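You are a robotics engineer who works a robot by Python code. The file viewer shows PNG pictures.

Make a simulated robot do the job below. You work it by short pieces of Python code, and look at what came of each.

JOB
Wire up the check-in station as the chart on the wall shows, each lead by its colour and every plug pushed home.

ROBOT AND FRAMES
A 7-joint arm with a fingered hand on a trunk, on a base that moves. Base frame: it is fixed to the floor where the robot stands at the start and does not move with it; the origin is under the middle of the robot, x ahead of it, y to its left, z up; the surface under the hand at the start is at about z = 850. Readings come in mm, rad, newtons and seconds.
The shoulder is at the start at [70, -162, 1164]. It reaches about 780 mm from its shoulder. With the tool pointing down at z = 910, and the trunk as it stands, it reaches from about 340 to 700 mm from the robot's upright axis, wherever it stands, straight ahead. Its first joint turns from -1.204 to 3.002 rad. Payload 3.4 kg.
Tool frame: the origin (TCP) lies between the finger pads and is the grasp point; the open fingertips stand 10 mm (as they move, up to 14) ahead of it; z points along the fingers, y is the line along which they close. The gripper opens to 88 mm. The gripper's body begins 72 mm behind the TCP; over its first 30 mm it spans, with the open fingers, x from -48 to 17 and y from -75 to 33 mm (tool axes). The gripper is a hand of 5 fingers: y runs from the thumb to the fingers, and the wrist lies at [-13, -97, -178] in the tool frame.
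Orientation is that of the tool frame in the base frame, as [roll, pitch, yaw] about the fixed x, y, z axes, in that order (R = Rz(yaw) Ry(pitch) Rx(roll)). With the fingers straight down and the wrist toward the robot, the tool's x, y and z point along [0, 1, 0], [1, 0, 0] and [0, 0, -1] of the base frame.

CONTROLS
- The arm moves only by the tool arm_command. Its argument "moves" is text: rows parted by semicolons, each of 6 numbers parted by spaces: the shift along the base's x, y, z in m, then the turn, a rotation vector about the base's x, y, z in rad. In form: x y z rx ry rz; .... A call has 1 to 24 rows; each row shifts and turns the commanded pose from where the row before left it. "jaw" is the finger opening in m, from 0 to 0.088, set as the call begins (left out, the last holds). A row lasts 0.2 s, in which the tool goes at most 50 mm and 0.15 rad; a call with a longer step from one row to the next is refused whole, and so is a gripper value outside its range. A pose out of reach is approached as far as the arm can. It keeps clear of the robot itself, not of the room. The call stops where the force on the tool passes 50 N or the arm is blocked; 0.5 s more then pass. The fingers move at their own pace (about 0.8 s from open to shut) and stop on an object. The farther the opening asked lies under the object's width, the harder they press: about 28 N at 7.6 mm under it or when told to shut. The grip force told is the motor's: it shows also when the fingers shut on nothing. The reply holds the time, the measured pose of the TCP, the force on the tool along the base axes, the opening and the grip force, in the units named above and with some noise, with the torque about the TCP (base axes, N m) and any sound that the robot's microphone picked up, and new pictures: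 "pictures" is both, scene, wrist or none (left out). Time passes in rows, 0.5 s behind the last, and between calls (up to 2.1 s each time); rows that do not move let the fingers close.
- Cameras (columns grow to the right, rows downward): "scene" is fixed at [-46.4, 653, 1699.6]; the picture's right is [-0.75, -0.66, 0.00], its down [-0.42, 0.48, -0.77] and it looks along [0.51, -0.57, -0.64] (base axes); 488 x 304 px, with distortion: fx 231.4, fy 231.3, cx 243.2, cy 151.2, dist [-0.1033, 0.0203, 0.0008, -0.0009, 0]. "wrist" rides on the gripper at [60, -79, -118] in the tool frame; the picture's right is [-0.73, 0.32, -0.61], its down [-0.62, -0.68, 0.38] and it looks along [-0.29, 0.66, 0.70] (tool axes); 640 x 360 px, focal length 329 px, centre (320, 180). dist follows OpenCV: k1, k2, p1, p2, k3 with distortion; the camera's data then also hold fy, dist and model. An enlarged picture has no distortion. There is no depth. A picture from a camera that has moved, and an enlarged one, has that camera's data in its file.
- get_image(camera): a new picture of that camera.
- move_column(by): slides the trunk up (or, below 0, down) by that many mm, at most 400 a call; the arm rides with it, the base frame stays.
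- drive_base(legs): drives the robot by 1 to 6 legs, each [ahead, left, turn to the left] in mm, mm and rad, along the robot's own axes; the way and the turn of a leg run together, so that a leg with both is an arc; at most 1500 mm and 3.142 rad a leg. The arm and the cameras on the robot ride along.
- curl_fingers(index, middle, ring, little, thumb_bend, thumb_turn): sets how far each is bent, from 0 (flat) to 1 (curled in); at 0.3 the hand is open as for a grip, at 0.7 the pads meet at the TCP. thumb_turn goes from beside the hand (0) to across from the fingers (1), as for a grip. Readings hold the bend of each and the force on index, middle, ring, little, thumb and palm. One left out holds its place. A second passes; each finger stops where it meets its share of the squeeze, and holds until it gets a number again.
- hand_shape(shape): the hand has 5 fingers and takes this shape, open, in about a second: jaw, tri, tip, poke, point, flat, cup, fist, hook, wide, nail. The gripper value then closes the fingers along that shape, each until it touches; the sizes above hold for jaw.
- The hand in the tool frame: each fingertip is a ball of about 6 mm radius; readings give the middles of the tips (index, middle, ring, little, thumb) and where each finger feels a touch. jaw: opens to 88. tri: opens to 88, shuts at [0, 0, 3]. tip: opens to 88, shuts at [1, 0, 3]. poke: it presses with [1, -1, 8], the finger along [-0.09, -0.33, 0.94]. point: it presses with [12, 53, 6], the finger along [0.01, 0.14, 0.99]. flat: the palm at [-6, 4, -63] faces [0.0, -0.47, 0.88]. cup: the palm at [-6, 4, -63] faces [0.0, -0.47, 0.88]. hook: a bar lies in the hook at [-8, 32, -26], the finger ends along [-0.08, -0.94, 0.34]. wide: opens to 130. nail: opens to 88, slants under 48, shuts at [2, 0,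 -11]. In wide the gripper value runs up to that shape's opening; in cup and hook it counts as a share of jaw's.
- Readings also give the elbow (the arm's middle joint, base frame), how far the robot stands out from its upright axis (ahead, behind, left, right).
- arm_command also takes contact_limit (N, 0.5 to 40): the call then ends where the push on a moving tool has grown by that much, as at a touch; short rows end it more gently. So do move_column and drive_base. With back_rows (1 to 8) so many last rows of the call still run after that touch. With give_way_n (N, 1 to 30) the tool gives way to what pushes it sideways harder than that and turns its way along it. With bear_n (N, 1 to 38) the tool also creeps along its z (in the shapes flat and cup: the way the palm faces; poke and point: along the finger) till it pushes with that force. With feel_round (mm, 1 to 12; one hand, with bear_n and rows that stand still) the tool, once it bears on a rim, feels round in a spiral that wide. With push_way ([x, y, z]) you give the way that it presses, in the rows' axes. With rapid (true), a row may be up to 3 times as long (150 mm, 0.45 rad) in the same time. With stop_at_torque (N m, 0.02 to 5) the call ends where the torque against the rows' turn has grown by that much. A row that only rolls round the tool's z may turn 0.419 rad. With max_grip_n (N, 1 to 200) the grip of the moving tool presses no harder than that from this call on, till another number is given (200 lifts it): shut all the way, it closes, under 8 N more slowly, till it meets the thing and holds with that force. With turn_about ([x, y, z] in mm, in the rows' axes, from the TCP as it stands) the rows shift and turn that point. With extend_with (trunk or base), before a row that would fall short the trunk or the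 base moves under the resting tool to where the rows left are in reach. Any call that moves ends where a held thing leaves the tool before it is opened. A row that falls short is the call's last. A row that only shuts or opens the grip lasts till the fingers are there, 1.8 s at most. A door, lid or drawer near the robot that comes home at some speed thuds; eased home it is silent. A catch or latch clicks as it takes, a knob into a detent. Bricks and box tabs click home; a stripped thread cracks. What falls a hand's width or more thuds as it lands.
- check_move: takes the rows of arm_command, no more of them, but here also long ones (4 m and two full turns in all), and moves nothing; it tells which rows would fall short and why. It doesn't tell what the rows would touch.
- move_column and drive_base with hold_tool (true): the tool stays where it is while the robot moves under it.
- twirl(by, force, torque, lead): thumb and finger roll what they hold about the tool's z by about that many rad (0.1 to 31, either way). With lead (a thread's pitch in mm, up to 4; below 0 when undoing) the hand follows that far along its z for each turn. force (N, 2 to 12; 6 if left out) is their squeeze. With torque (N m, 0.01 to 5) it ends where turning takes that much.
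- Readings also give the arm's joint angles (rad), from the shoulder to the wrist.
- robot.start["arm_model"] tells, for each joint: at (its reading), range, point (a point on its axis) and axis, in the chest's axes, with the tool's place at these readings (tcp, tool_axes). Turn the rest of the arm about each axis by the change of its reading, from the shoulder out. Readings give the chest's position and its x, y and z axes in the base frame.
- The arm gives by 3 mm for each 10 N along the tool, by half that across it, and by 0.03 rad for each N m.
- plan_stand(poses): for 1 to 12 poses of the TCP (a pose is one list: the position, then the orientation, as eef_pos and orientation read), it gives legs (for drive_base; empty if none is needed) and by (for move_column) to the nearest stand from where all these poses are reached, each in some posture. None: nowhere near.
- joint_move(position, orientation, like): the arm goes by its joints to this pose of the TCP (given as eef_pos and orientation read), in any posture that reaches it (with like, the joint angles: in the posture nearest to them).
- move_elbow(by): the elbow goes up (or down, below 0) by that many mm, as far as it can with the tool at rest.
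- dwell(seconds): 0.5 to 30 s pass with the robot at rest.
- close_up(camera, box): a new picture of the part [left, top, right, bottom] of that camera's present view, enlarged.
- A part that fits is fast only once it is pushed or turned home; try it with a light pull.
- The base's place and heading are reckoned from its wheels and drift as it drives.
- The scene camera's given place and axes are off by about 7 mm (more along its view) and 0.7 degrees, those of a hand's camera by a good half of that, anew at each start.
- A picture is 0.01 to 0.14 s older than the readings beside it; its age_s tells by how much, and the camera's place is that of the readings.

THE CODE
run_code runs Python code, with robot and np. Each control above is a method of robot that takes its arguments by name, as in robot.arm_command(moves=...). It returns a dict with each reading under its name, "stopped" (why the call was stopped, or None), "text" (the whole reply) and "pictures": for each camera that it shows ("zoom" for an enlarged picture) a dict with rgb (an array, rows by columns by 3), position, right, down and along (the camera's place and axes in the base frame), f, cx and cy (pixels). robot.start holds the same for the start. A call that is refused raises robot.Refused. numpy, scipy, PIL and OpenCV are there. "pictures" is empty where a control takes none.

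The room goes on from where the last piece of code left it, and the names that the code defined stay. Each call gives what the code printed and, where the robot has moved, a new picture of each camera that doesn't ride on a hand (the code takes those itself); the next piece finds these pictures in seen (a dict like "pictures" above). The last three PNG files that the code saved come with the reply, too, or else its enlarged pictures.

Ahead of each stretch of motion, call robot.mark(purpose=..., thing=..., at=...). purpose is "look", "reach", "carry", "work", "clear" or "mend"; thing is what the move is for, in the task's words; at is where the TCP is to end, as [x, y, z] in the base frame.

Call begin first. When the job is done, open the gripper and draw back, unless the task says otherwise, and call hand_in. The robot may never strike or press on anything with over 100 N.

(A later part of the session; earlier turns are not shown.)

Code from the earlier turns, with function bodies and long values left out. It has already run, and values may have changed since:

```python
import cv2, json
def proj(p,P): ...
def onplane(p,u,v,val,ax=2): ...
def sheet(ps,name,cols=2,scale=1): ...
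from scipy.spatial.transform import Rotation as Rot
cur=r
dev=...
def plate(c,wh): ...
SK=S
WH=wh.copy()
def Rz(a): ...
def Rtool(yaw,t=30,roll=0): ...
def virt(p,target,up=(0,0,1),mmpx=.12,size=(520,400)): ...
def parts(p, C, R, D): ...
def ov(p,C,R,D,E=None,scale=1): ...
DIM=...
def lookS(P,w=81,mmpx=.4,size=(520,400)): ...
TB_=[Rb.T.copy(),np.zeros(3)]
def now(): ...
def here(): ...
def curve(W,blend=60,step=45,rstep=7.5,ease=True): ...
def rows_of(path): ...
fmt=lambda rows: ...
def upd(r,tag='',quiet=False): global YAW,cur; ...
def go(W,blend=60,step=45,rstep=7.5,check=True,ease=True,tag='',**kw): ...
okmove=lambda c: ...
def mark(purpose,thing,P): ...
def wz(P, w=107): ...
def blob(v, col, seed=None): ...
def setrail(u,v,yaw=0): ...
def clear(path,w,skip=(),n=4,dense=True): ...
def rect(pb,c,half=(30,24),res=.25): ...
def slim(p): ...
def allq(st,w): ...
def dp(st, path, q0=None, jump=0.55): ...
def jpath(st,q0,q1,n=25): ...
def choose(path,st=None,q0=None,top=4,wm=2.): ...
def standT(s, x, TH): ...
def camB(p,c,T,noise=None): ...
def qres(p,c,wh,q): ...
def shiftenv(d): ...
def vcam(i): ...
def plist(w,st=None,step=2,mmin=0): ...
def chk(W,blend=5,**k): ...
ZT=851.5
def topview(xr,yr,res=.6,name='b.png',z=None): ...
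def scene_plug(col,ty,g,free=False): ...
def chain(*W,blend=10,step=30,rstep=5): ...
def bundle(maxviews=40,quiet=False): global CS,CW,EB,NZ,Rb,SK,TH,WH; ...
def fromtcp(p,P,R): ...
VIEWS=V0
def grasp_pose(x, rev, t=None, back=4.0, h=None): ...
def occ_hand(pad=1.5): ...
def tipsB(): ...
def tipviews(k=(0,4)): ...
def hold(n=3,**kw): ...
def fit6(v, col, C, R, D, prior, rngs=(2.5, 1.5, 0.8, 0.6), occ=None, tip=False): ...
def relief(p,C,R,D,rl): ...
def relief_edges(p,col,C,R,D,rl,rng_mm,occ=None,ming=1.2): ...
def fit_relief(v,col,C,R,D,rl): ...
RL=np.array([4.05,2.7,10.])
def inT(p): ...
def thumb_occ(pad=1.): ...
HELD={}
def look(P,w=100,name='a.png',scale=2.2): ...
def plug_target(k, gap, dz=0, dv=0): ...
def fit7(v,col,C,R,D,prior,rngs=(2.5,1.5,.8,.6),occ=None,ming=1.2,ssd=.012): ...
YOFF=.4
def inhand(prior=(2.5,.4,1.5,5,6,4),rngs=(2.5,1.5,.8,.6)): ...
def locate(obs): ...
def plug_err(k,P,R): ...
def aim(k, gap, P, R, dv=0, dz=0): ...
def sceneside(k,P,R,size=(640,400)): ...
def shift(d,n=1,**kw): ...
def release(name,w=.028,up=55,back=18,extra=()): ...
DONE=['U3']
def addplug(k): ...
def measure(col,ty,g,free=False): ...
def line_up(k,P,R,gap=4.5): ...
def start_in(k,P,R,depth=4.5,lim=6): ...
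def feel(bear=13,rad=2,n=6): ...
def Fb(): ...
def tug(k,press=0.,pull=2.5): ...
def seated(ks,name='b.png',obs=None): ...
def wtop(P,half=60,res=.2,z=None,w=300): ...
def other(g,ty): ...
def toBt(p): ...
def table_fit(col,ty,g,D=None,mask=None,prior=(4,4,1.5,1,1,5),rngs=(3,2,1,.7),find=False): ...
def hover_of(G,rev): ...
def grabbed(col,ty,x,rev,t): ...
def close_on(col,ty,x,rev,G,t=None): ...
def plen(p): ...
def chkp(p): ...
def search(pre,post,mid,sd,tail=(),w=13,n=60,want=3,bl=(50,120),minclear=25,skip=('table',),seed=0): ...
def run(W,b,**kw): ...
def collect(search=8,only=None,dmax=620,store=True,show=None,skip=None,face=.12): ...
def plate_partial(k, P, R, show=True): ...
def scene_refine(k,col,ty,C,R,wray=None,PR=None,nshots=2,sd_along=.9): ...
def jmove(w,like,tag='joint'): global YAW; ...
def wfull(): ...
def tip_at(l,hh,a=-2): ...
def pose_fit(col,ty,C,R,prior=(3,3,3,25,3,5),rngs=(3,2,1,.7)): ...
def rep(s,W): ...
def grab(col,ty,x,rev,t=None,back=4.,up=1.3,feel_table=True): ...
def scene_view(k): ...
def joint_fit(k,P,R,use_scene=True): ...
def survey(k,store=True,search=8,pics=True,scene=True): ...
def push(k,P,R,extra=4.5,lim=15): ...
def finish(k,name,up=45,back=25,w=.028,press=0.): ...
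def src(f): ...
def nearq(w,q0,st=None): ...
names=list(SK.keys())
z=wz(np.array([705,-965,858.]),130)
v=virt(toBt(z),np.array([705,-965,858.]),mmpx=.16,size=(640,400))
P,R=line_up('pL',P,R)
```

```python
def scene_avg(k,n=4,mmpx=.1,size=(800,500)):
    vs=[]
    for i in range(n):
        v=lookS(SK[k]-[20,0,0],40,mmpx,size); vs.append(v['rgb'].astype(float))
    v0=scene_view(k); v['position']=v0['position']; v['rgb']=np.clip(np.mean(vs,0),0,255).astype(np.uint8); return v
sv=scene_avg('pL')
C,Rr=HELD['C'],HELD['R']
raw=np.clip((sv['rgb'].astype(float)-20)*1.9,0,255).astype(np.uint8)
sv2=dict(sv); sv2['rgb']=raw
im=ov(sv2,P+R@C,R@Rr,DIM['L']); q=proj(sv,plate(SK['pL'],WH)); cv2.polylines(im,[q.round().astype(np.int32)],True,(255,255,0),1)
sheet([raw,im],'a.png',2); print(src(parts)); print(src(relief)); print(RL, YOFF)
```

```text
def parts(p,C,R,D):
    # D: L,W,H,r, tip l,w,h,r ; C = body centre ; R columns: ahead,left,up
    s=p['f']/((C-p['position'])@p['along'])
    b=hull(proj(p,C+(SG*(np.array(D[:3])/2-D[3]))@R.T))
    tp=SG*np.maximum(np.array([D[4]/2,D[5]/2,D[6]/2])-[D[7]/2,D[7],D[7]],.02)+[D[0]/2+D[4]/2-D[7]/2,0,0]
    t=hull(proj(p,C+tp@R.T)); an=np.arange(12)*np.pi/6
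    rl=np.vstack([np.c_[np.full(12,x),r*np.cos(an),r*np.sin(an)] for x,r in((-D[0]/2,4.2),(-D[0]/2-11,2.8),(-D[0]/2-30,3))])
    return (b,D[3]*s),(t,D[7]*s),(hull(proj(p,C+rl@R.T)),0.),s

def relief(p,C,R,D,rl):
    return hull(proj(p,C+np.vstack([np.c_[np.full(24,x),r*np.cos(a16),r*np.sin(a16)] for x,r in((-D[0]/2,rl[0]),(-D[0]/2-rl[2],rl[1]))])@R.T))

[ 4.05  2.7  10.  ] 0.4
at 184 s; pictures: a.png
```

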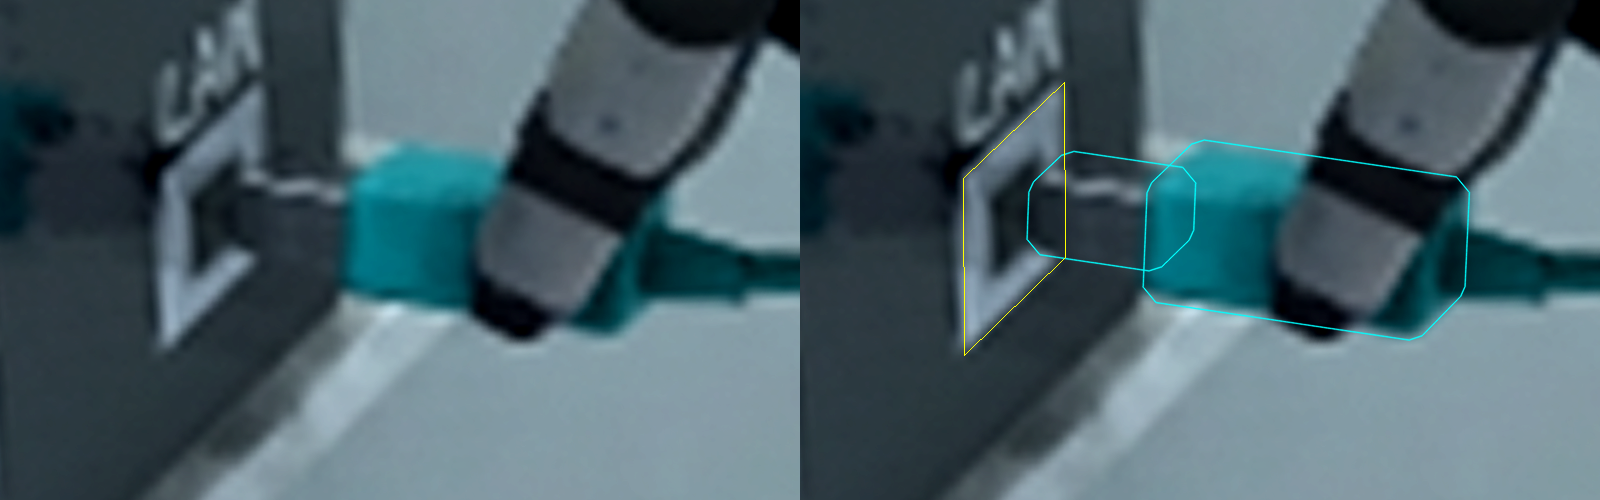

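```python
HELD['R']=HELD['R']@Rot.from_euler('x',-2.3,degrees=True).as_matrix()
A=aim('pL',2.2,P,R,dz=.4); print(A-here())
mark('work','teal plug into the printer LAN socket',plug_target('pL',-13))
go([A],step=3,ease=False,tag='align'); P,R=survey('pL',store=False,search=5)
```

```text
[ 1.88 -0.61 -2.33 -3.16 -1.14 -1.44]
align t=185 [ 715.9 -973.3  974.8    1.4   27.8    3.3] F [-0.2 -0.9  0.2] w 9.1 gf 18.1 q [ 0.29  2.02 -1.36  1.31  1.39 -0.56  2.42]  touch: [[0.8, 7.2, 2.4], -, -, -, [0.9, -9.4, 1.7]]
in hand: ball [-6.55 -0.15  1.61] rpy [-5.41 -1.45 -1.52] scale 0.2 sd [0.07 0.33 0.63 0.85 0.79 0.42] err 0.026 n 142
plates []
hand by picture - by reading [ 1.06  0.28 -0.6 ] [ 0.07 -0.06  0.02] rms 0.0
partial plate [24, 24, 10, 24] [-0.57 -0.64  0.22 -0.4  -0.02  0.12] sd [0.14 0.2  0.45]
nose - socket [-2.8  -0.34 -1.64] plug rpy [-2.07  0.72  0.06]
joint: change [ 0.16  0.3   0.73  4.96 -0.59  0.39] scale -1.6 grow -0.31 dP [ 0.08 -0.01  0.09] n 142 49
nose - socket [-2.54  0.16 -0.55] plug rpy [2.89 0.14 0.43]
tips [0.0, 9.4, 3.0] [0.8, -11.4, 1.1]
at 185 s; pictures: scene, b.png
```

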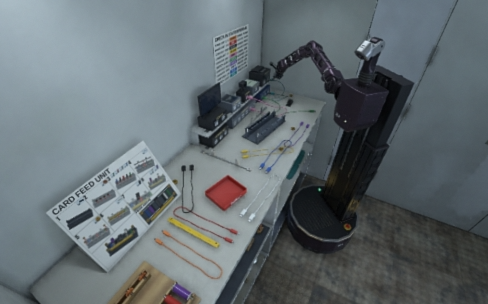

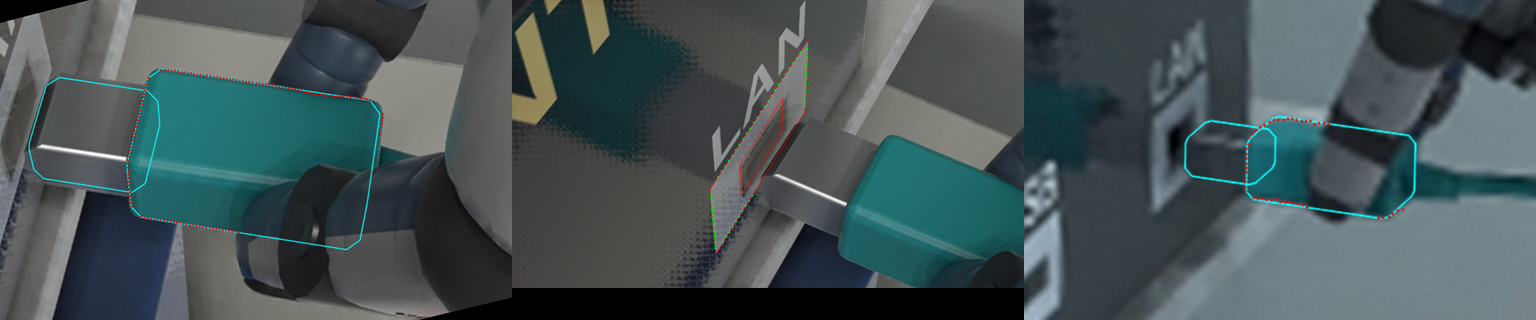

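```python
HELD['R']=HELD['R']@Rot.from_euler('x',-2.5,degrees=True).as_matrix()
P,R=start_in('pL',P,R,depth=5,lim=7)
```

```text
nose - socket [-2.54  0.16 -0.55] plug rpy [0.39 0.13 0.43]
start t=186 [ 722.5 -974.5  975.3    0.9   28.     3.1] F [-1.9  0.3 -0.5] w 9.1 gf 18.1 q [ 0.29  2.   -1.34  1.28  1.4  -0.58  2.41]  touch: [[-0.7, 8.3, 3.4], -, -, -, [0.1, -8.4, 2.1]]
in hand: ball [-6.24  0.1   0.21] rpy [-5.37 -2.61 -0.39] scale -0.5 sd [0.06 0.33 0.63 0.85 0.69 0.38] err 0.023 n 141
plates []
hand by picture - by reading [-1.33  0.63 -0.81] [-0.06  0.03  0.1 ] rms 0.0
partial plate [9, 22, 8, 24] [ 0.5  -0.11  0.22 -0.27  0.22 -0.44] sd [0.14 0.24 0.54]
nose - socket [1.88 0.05 0.18] plug rpy [-2.38 -0.58  0.67]
joint: change [ 0.04  0.05  0.08  0.97 -0.39  0.14] scale -0.7 grow -0.30 dP [ 0.08  0.03 -0.  ] n 140 47
nose - socket [2.   0.2  0.44] plug rpy [-1.41 -0.96  0.83]
tips [0.0, 9.4, 3.0] [-0.4, -12.4, 2.0]
at 186 s; pictures: scene, b.png
```

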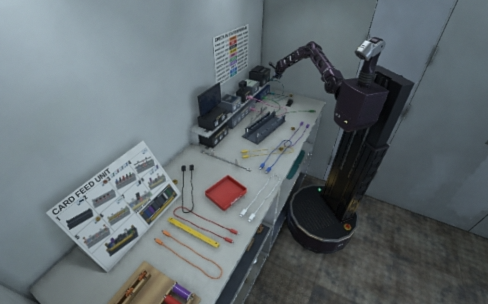

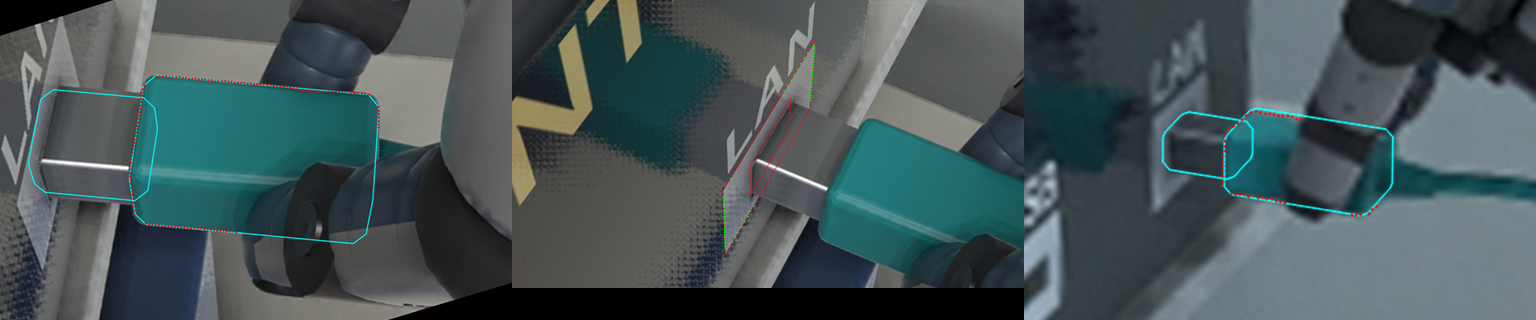

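```python
P,R=push('pL',P,R,extra=5.5)
```

```text
nose - socket [2.   0.2  0.44] plug rpy [-1.41 -0.96  0.83]
 t=189 [ 730.7 -974.3  976.6    0.4   27.5    2.6] F [-10.3  -1.    1.3] w 9.5 gf 17.7 q [ 0.29  1.96 -1.31  1.22  1.43 -0.62  2.34] stopped in row 11: the force on the tool changed by as much as was asked; the commanded pose now lies on the row's line, as far along as the tool got touch: [[0.9, 8.0, 3.3], -, -, -, [-0.5, -8.1, 1.3]] | stopped in row 11: the force on the tool changed by as much as was asked; the commanded pose now lies on the row's line, as far along as the tool got
in hand: ball [-4.    0.22  1.25] rpy [-7.07 -0.84  4.41] scale -0.0 sd [0.05 0.33 0.66 0.81 0.68 0.36] err 0.027 n 132
plates []
hand by picture - by reading [-0.01 -0.67 -0.11] [-0.11 -0.06  0.17] rms 0.0
partial plate [7, 21, 9, 24] [-0.86 -0.1   0.5  -0.06 -0.39 -1.44] sd [0.13 0.34 0.74]
nose - socket [7.52 0.63 0.38] plug rpy [-4.47  1.48  5.09]
joint: change [ 0.02  0.04  0.07  0.27  0.25 -0.16] scale -0.0 grow -0.21 dP [ 0.07  0.05 -0.04] n 133 52
nose - socket [7.61 0.64 0.29] plug rpy [-4.22  1.73  4.91]
tips [1.5, 9.8, 2.7] [-1.8, -11.9, 1.8]
at 189 s; pictures: scene, b.png
```

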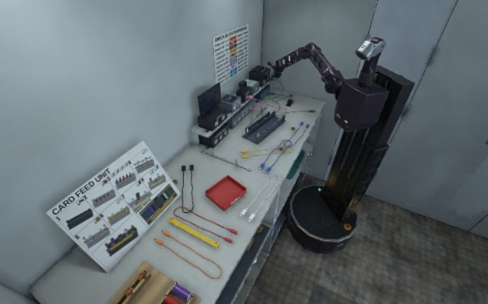

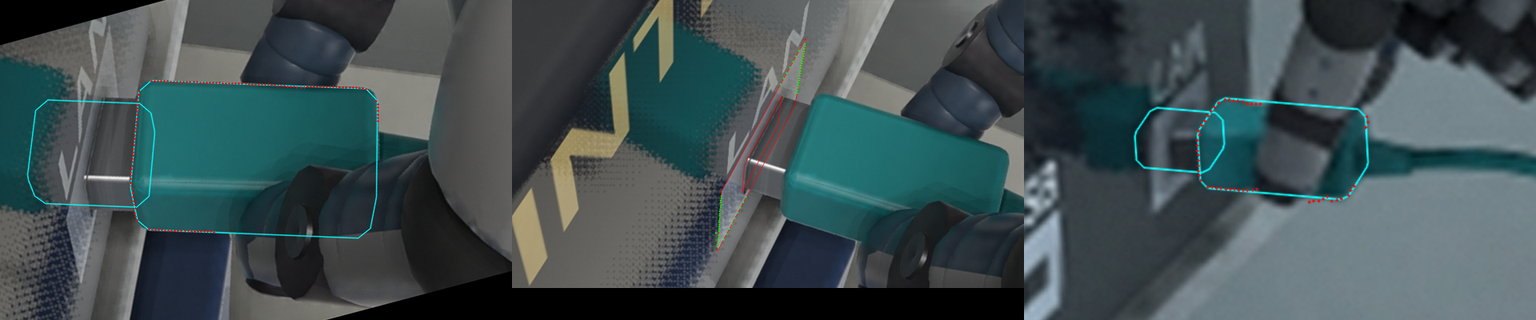

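```python
def nudge(d,rot=(0,0,0),n=3,**kw):
    row=np.r_[TB_[0].T@np.array(d,float)/1000/n,TB_[0].T@np.radians(np.array(rot,float))/n]
    return [row]*n
rows=nudge([0,2.2,.3],[3,-1,-3.5],2)+nudge([6,0,0],n=4)
upd(robot.arm_command(moves=fmt(rows),contact_limit=9),'push'); P,R=survey('pL',store=False,search=5)
```

```text
push t=191 [ 735.5 -971.9  974.8   -3.    28.7    5.5] F [-12.3  -1.    0.1] w 10.4 gf 17.5 q [ 0.3   1.94 -1.28  1.17  1.48 -0.66  2.34]  touch: [[0.2, 7.8, 3.2], -, -, -, [-1.2, -7.7, 1.7]] | heard: snap
in hand: ball [-3.56  0.01 -0.41] rpy [-7.23 -1.    2.39] scale -0.5 sd [0.05 0.32 0.7  0.8  0.68 0.34] err 0.022 n 133
plates []
hand by picture - by reading [-0.4  -0.63  0.8 ] [-0.11 -0.16  0.04] rms 0.0
partial plate [13, 24, 3, 11] [-1.23  3.44 -3.34 -0.03 -0.05  1.14] sd [0.17 0.55 1.04]
nose - socket [11.37  3.89 -2.65] plug rpy [-1.85  0.09 -0.43]
joint: change [-0.    0.26  0.6  -0.08 -0.2   0.09] scale -0.8 grow 0.02 dP [-0.07 -0.06  0.08] n 132 25
nose - socket [11.3   4.15 -1.89] plug rpy [-1.93 -0.11 -0.34]
tips [0.3, 10.3, 3.4] [-1.5, -12.1, 2.6]
at 191 s; pictures: scene, b.png
```

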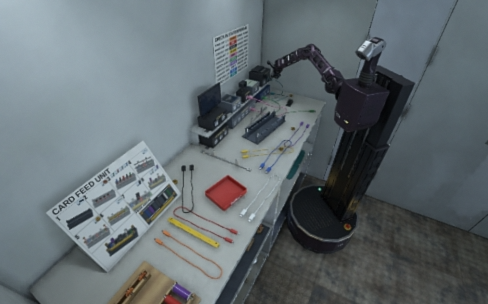

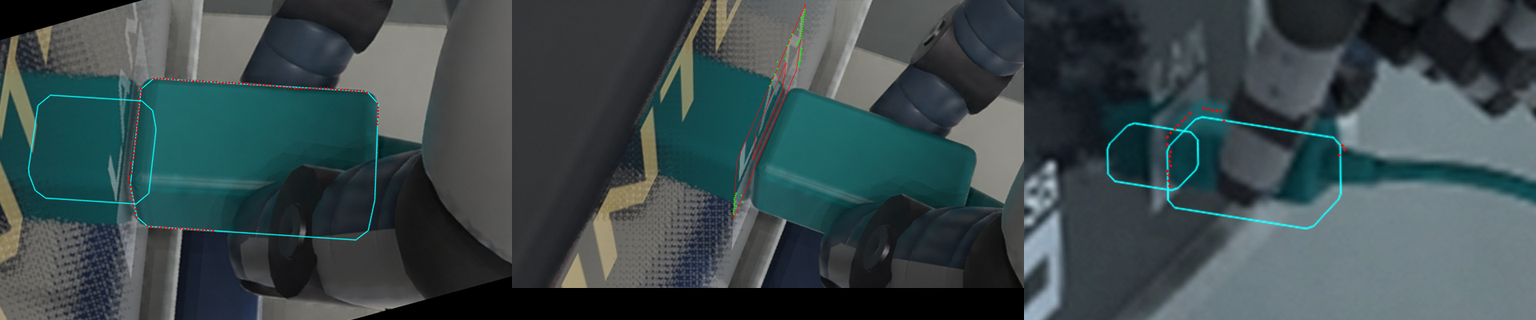

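```python
def tug2(k,pull=3.):
    F=Fb(); d=(-F[0]+pull)/1.7; lat=np.clip(F[1:]/2.,-1.2,1.2)*(np.abs(F[1:])>1.2)
    r=upd(robot.arm_command(moves=fmt(nudge([-d,*lat],n=3))),'pull')
    im=inhand(); e,_=plug_err(k,*now()); return im,e
im,e=tug2('pL')
sv=scene_avg('pL',2,.14,(640,400)); sheet([im,np.clip(sv['rgb']*1.5,0,255).astype(np.uint8)],'b.png',2); look([640,-930,900],70,'a.png',2.2)
```

```text
pull t=192 [ 732.8 -971.2  975.    -2.7   29.1    5.5] F [ 1.3 -1.9 -0.2] w 9.7 gf 17.9 q [ 0.3   1.96 -1.3   1.22  1.46 -0.64  2.39]  touch: [[-0.5, 7.1, 3.1], -, -, -, [1.8, -7.6, 2.2]]
in hand: ball [-5.03 -0.05  1.76] rpy [-7.03 -0.31  0.59] scale 0.3 sd [0.05 0.31 0.71 0.75 0.67 0.33] err 0.023 n 139
nose - socket [12.87  0.08 -0.78] plug rpy [-1.47  0.55 -2.02]
at 192 s; pictures: scene, b.png, a.png
```

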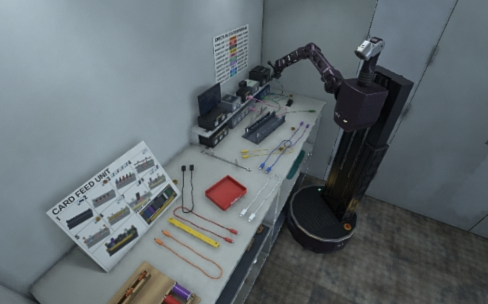

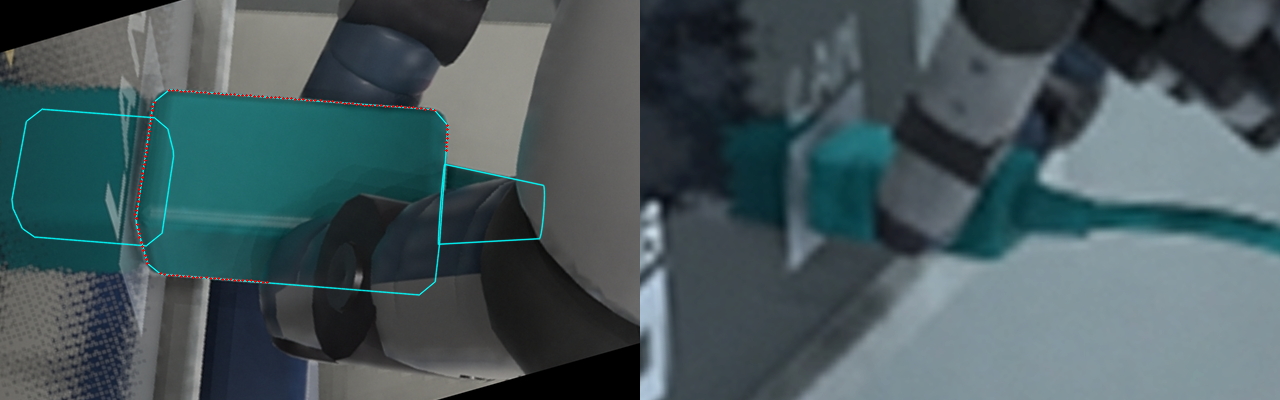

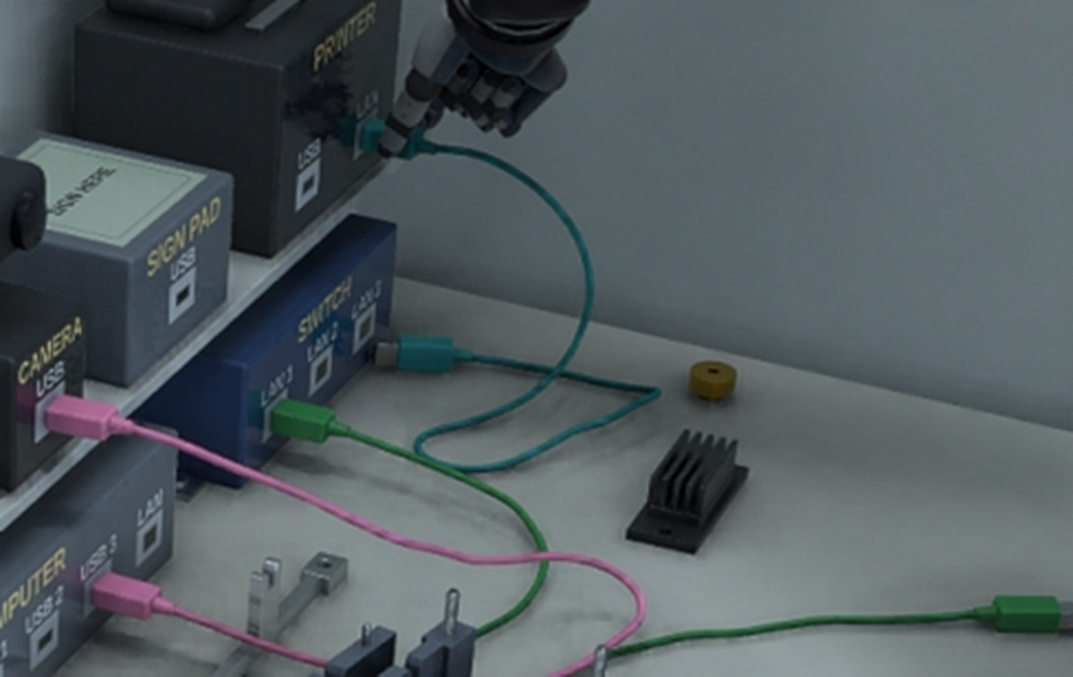

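```python
DONE.append('pL'); addplug('pL')
x,im=table_fit('teal','Ls',(711,-973,14),find=False,prior=(4,4,.5,1,1,6),rngs=(5,3,2,1,.7)); xt1=x
h=here(); Hv=np.array([684,-966,896,10,30,0.])
W=[h+[-1,0,14,0,0,0],h+[-16,6,36,0,0,0],[700,-895,1005,4,30,0],[690,-885,912,8,30,0],Hv]; b=[12,25,45,35]
p=curve([h]+W,b,40,7); print(len(p),clear(p[3:],34,n=5)); print(chkp(np.vstack([p,grasp_pose(xt1,False,h=7.4)])))
sheet([im],'b.png',1)
```

```text
plug [ 712.01 -972.87   25.81] z -0.7 tilt [-1.46 -1.29] err 0.015 n 157
10 [(29.1, 'itip', 'plugpL'), (31.6, 'index', 'plugpL'), (36.2, 'ttip', 'plugL1'), (37.1, 'itip', 'switch'), (38.8, 'index', 'switch')]
every row is in reach
at 192 s; pictures: scene, b.png
```

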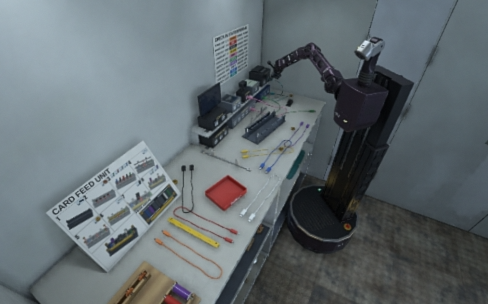

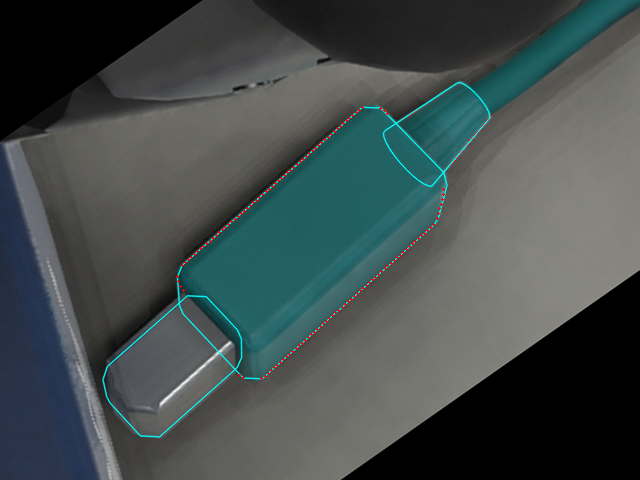

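```python
Hv=np.array([688,-974,895,20,30,0.]); W[-1]=Hv; W[-2]=[690,-885,914,14,30,0]
p=curve([h]+W,b,35,7); print(len(p),clear(p[3:],34,n=5)); rows=[np.zeros(6)]*2+rows_of(p); c=robot.check_move(moves=fmt(rows))['text']; print(c)
if okmove(c):
    mark('clear','teal plug in the printer',W[1]); n0=2+3
    upd(robot.arm_command(moves=fmt(rows[:n0]),jaw=.030),'release')
    ims=[]
    mark('reach','second teal plug',grasp_pose(xt1,False,h=7.4))
    upd(robot.arm_command(moves=fmt(rows[n0:]),jaw=.036),'hover')
    x,im=table_fit('teal','Ls',xt1,prior=(4,4,.5,1,1,6),rngs=(5,3,2,1,.7)); sheet([im,wfull()],'b.png',2); look([660,-930,900],70,'a.png',2.2)
```

```text
11 [(25.2, 'itip', 'plugpL'), (28.3, 'index', 'plugpL'), (34.9, 'itip', 'switch'), (36.3, 'index', 'switch'), (38.3, 'itip', 'shelf')]
every row is in reach
fingertips at the last pose, as now bent (base frame): [[895.0, -812.0, 894.0], [861.0, -819.0, 935.0], [848.0, -826.0, 934.0], [837.0, -830.0, 933.0], [883.0, -792.0, 896.0]]
release t=194 [ 705.2 -922.  1007.4    1.7   29.4    2.3] F [ 0.7  0.2 -0.2] w 30.5 gf 0.0 q [ 0.26  2.15 -1.24  1.58  1.22 -0.69  2.66]  
hover t=196 [ 684.8 -973.   895.7   20.1   29.9    0.3] F [-0.6  0.   0.3] w 36.2 gf 0.0 q [ 0.92  1.97 -1.95  1.4   0.58 -0.38  2.76]  
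plug [ 712.05 -971.74   25.85] z -0.4 tilt [-2.85  0.35] err 0.018 n 218
at 196 s; pictures: scene, b.png, a.png
```

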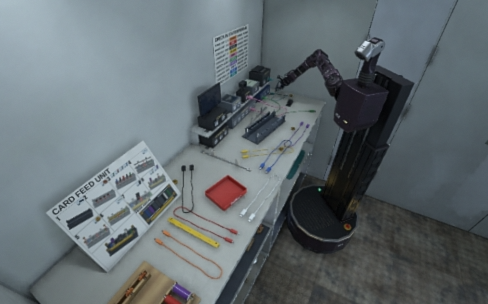

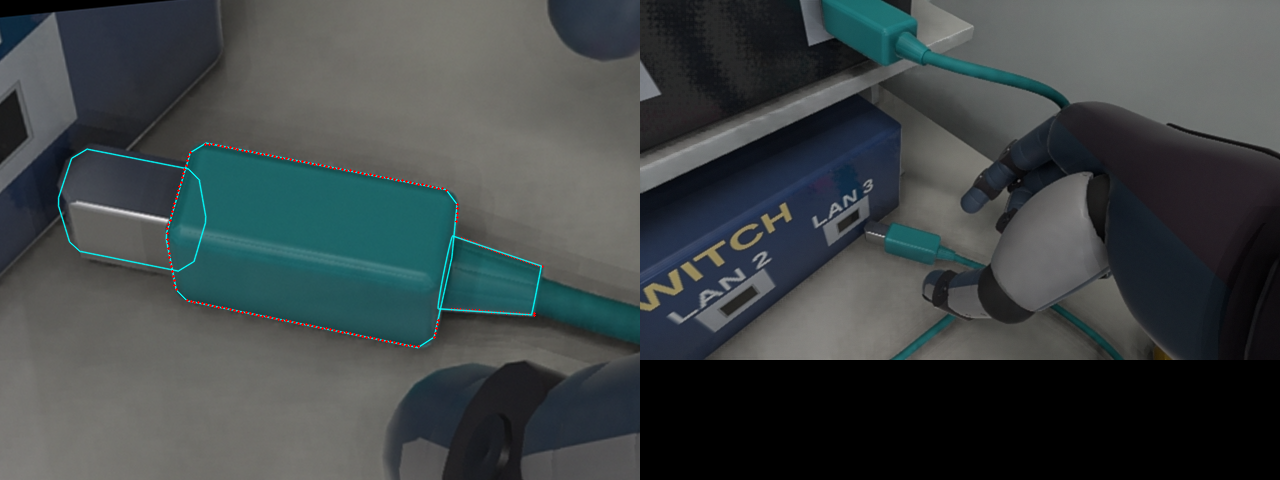

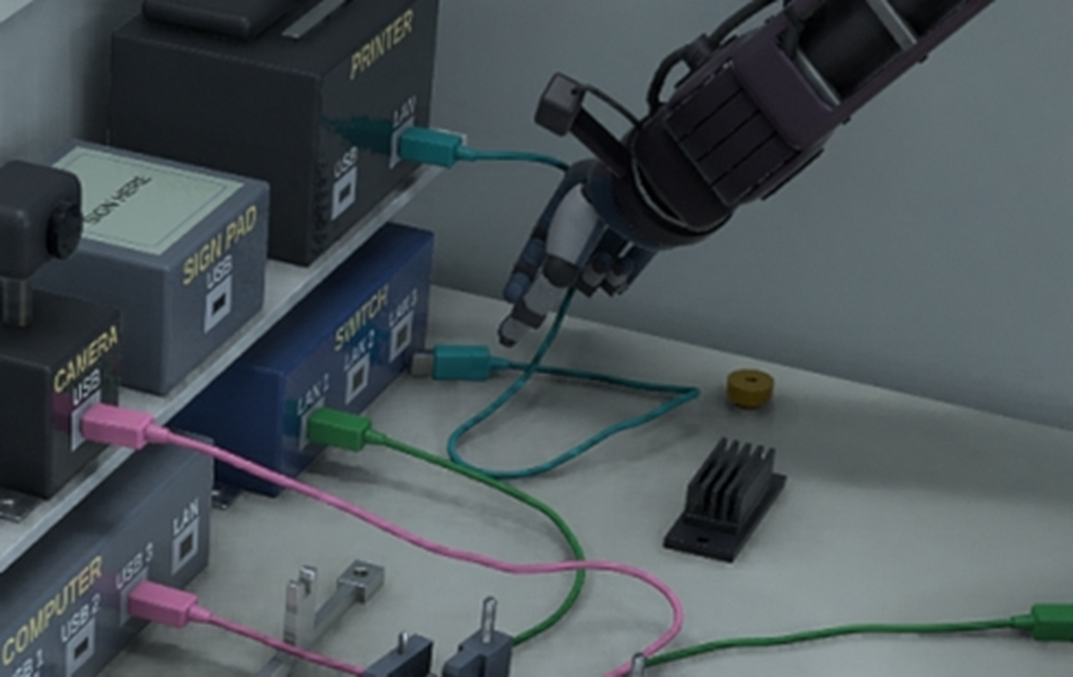

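```python
xt1=x; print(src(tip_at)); print(DIM['L'], cur['fingertips'])
def tipat(x,l,hh,a=-2,yaw=None):
    yaw=x[2] if yaw is None else yaw; Rt_=Rtool(yaw,30); ball=np.r_[x[:2],ZT]+Rz(x[2])@[a,l,hh]
    return np.r_[ball-Rt_@np.array(cur['fingertips'][0]),yaw,30,0]
S0_=tipat(xt1,-17.5,12.5,yaw=23); print(S0_,clear([S0_],36,n=4))
mark('mend','roll the teal plug flat',tipat(xt1,10,22,yaw=23))
go([S0_+[-4,0,16,0,0,0],S0_],blend=8,step=14,tag='down')
x,im=table_fit('teal','Ls',xt1,prior=(4,4,.5,1,1,6)); P,R=now(); b_=P+R@np.array(cur['fingertips'][0]); print('index in plug frame',Rz(x[2]).T@(b_-np.r_[x[:2],ZT])); sheet([im,wfull()],'b.png',2)
```

```text
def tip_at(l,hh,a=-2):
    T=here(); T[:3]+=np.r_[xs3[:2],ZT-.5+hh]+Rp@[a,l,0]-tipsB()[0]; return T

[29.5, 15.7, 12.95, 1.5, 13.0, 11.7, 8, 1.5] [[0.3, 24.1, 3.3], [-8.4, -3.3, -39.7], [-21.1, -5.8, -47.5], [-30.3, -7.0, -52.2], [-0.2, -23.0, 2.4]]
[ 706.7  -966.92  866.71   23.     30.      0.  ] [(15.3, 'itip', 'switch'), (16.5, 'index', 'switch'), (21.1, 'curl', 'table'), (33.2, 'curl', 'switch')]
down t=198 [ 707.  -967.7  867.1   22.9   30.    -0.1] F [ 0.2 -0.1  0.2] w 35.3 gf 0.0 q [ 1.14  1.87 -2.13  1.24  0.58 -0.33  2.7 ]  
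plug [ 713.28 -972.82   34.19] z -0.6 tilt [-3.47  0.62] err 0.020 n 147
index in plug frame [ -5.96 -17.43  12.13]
at 198 s; pictures: scene, b.png
```

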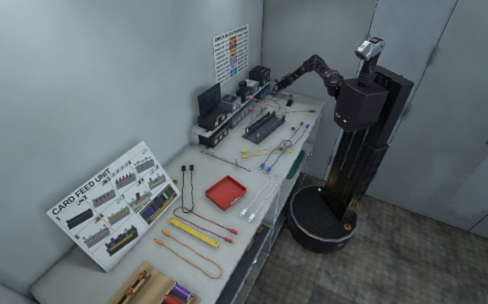

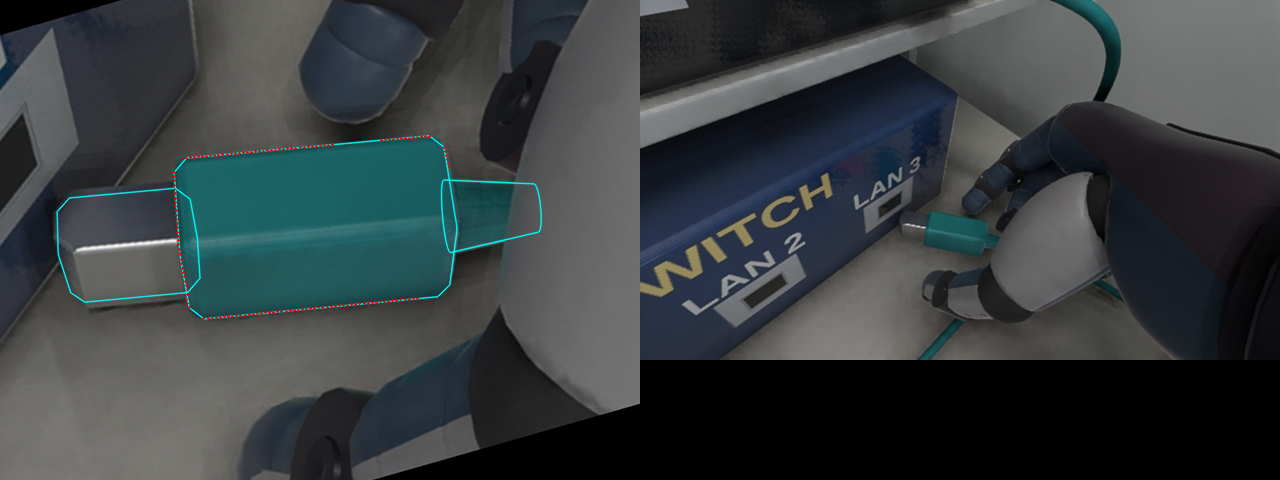

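```python
xt1=x; h=here()
pts=[(-13.5,12.3),(-10.5,13.6),(-7,16.3),(-3.5,18.4),(0.5,19.8),(4.5,20.6),(8,21),(11,21.5)]
path=np.vstack([h]+[tipat(xt1,l,hh,a=-4,yaw=h[3]) for l,hh in pts]); path[:,4:]=h[4:]
r=upd(robot.arm_command(moves=fmt(rows_of(path))),'roll')
C0=np.r_[xt1[:2],ZT+6.5]+Rz(xt1[2])@[0,14,0]
v=virt(toBt(wz(C0,220)),C0,mmpx=.14,size=(640,400)); sheet([v,wfull()],'b.png',2)
```

```text
roll t=200 [ 693.2 -945.2  876.5   22.9   30.     0. ] F [-0.3 -0.2 -0.1] w 35.3 gf 0.1 q [ 1.14  1.96 -2.05  1.43  0.52 -0.47  2.69]
at 200 s; pictures: scene, b.png
```

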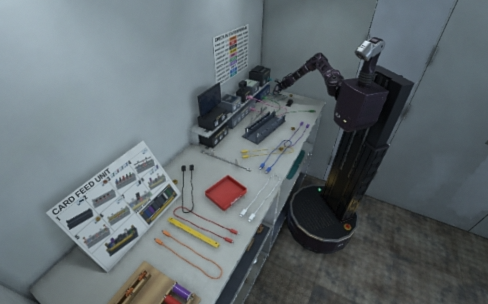

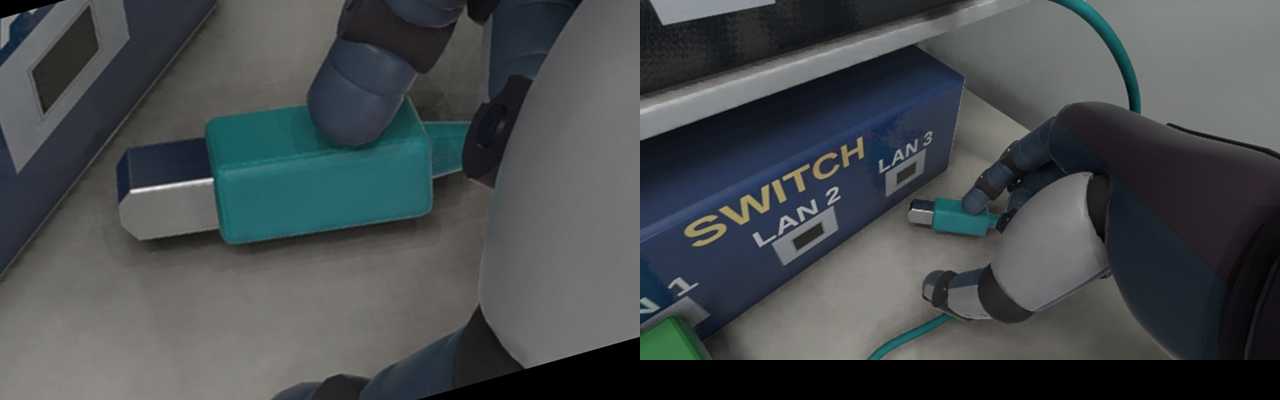

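```python
v['tgt']=C0; Cb=onplane(v,*blob(v,'teal'),ZT+8); print(Cb); ims=[]
for ro in (-30,0,30,60,90):
    Cc,Rc,im=pose_fit('teal','L',Cb,Rz(34)@Rot.from_euler('x',ro,degrees=True).as_matrix(),prior=(3,3,3,15,3,5)); ims.append(im)
ims.append(lookS(Cb,40,.16,(640,400))); sheet(ims,'b.png',3,.8); print(tipsB()[0])
```

```text
[ 707.63 -963.77  859.5 ]
plug [ 707.06 -964.02  861.24] rpy [-21.19   2.15  37.88] err 0.035 n 137
plug [ 707.09 -964.05  861.17] rpy [-21.07   2.1   37.94] err 0.032 n 136
plug [ 707.69 -964.76  860.26] rpy [26.6   1.44 38.09] err 0.024 n 141
plug [ 706.31 -962.97  863.03] rpy [80.61  1.52 38.17] err 0.026 n 136
plug [ 706.28 -962.92  863.11] rpy [80.5   1.51 38.16] err 0.023 n 136
[ 704.35 -968.09  872.98]
at 200 s; pictures: b.png
```

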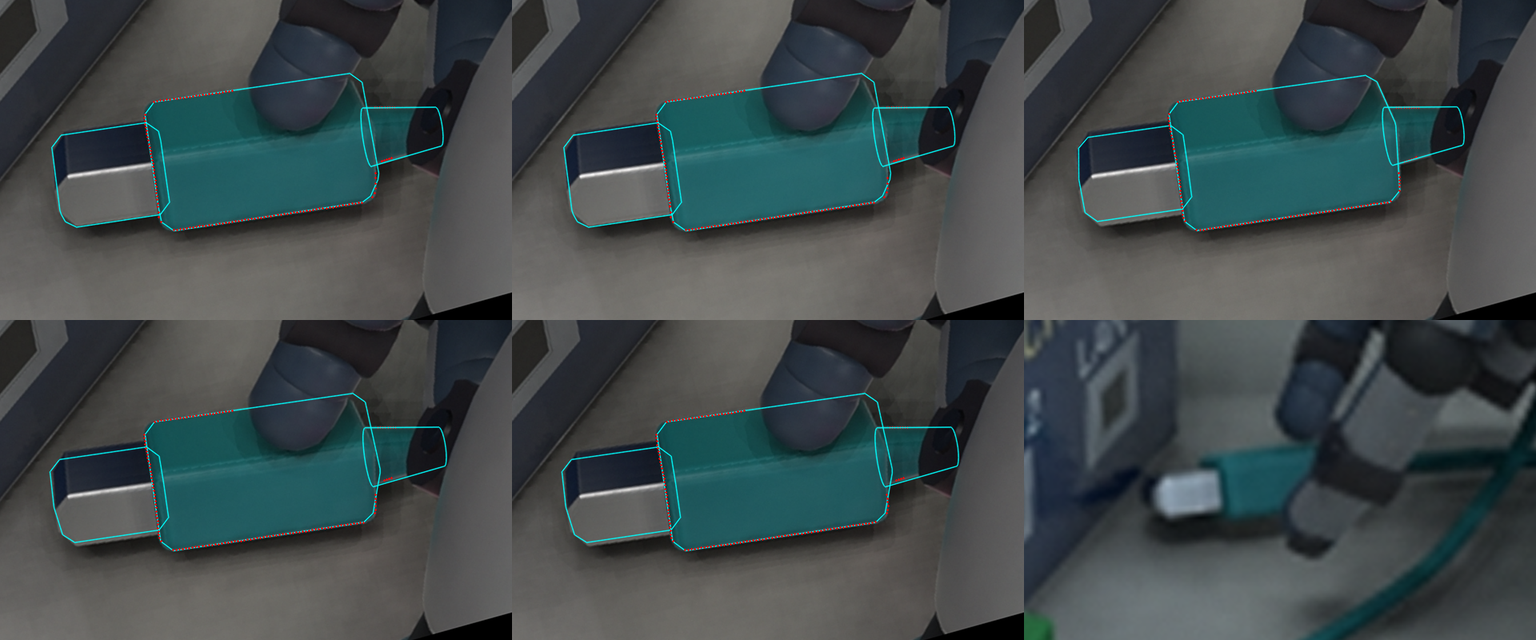

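```python
Lf=Rz(38)[:,1]
rows=nudge(Lf*3.5+[0,0,-1.0],n=1)+nudge(Lf*2.5+[0,0,-1.6],n=1)+nudge(Lf*1+[0,0,-1.2],n=1)+[np.zeros(6)]*2
r=upd(robot.arm_command(moves=fmt(rows)),'press')
C1=np.array([707.69,-964.76,858.])+Lf*3.6
Cc,Rc,im=pose_fit('teal','L',C1,Rz(39),prior=(3,3,1,15,3,5)); print(tipsB()[0]); sheet([im,lookS(C1,40,.16,(640,400))],'b.png',2)
```

```text
press t=201 [ 688.2 -937.9  872.1   22.9   30.    -0.1] F [ 0.1 -0.1  1.7] w 37.9 gf 0.0 q [ 1.17  1.96 -2.07  1.46  0.48 -0.5   2.72]  mean force: [0.53, 0.09, 2.04] | touch: [[-3.9, 24.5, 9.1], -, -, -, -]
plug [ 705.12 -960.28  857.15] rpy [-10.98   1.48  38.17] err 0.018 n 144
[ 698.83 -959.4   869.48]
at 201 s; pictures: scene, b.png
```

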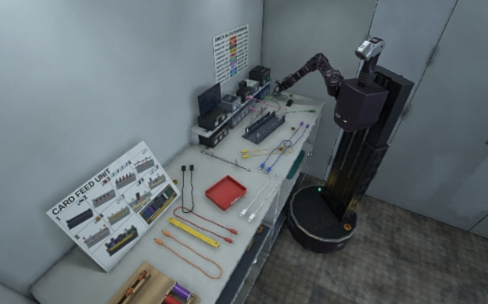

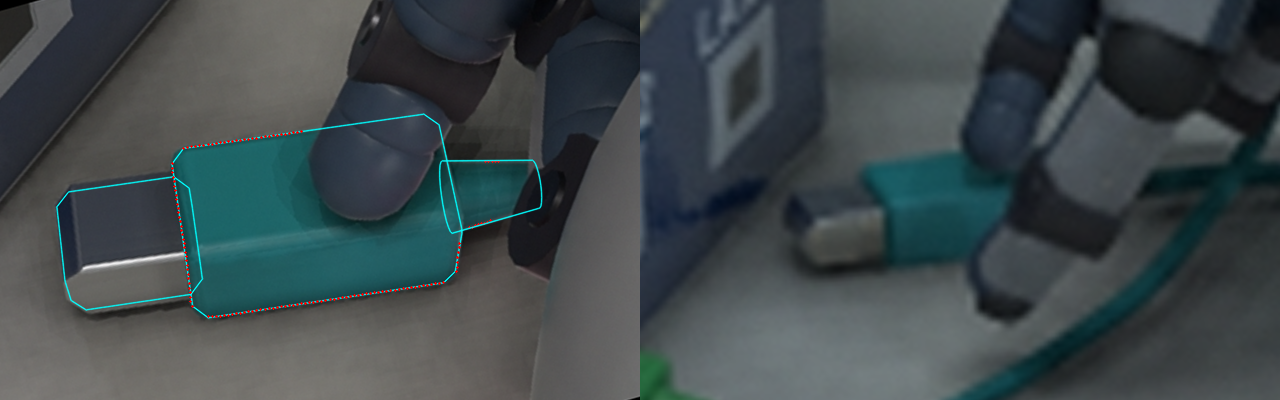

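```python
r=upd(robot.arm_command(moves=fmt([np.zeros(6)]*2+nudge([0,0,5.5],n=4))),'lift')
Cc,Rc,im=pose_fit('teal','L',Cc+[0,0,.8],Rz(38)@Rot.from_euler('x',10,degrees=True).as_matrix(),prior=(3,3,1.5,15,3,5)); print(tipsB()[0]); sheet([im,lookS(C1,40,.16,(640,400))],'b.png',2)
```

```text
lift t=202 [ 688.3 -939.4  878.2   23.    30.     0. ] F [-0.4 -0.1 -0.4] w 36.5 gf 0.1 q [ 1.14  1.97 -2.04  1.47  0.51 -0.5   2.7 ]  
plug [ 704.48 -960.86  857.99] rpy [ 9.61 -0.14 38.51] err 0.030 n 20
[ 698.96 -960.82  875.54]
at 203 s; pictures: scene, b.png
```

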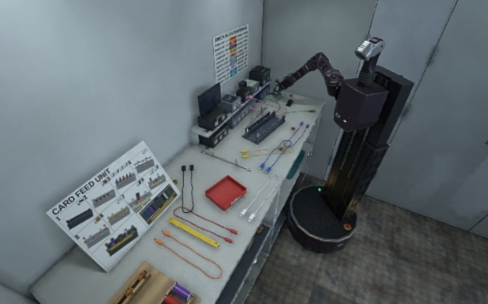

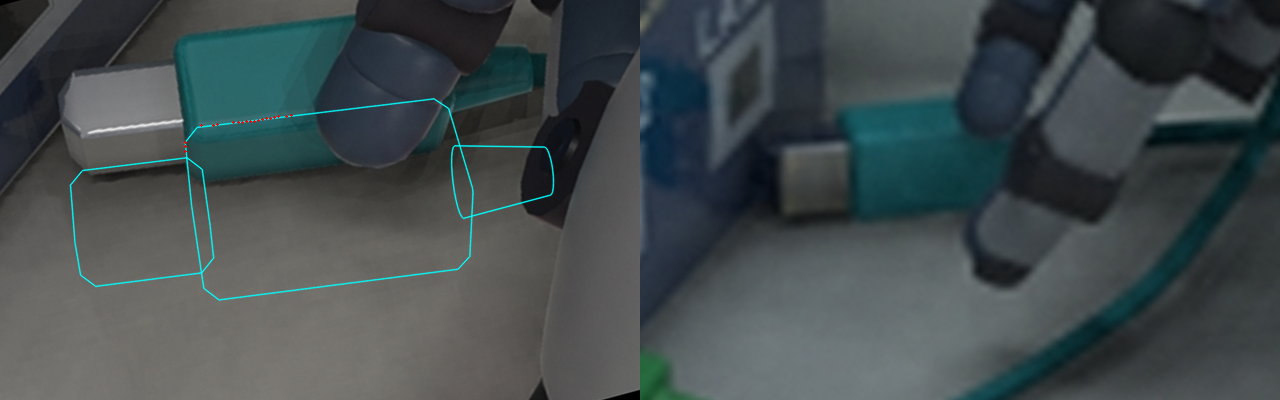

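```python
C0=np.array([712,-970,859.]); v=virt(toBt(wz(C0,220)),C0,mmpx=.14,size=(640,400)); ims=[]
for ro in (70,90,110,135,160):
    Cc,Rc,im=pose_fit('teal','L',C0,Rz(36)@Rot.from_euler('x',ro,degrees=True).as_matrix(),prior=(3,3,1.5,15,3,5),rngs=(5,3,2,1,.7)); ims.append(im)
ims.append(lookS(C0,40,.16,(640,400))); sheet(ims,'b.png',3,.8); look([660,-930,900],70,'a.png',2.2)
```

```text
plug [ 712.16 -971.13  863.2 ] rpy [78.39  0.49 34.41] err 0.016 n 104
plug [ 712.36 -971.38  862.83] rpy [78.81  0.42 34.46] err 0.022 n 104
plug [ 712.82 -971.91  862.37] rpy [125.69   0.11  34.75] err 0.017 n 104
plug [ 713.19 -972.44  861.58] rpy [124.85   0.19  34.72] err 0.021 n 104
plug [ 713.57 -972.82  860.57] rpy [157.35  -0.33  35.13] err 0.019 n 104
at 203 s; pictures: b.png, a.png
```

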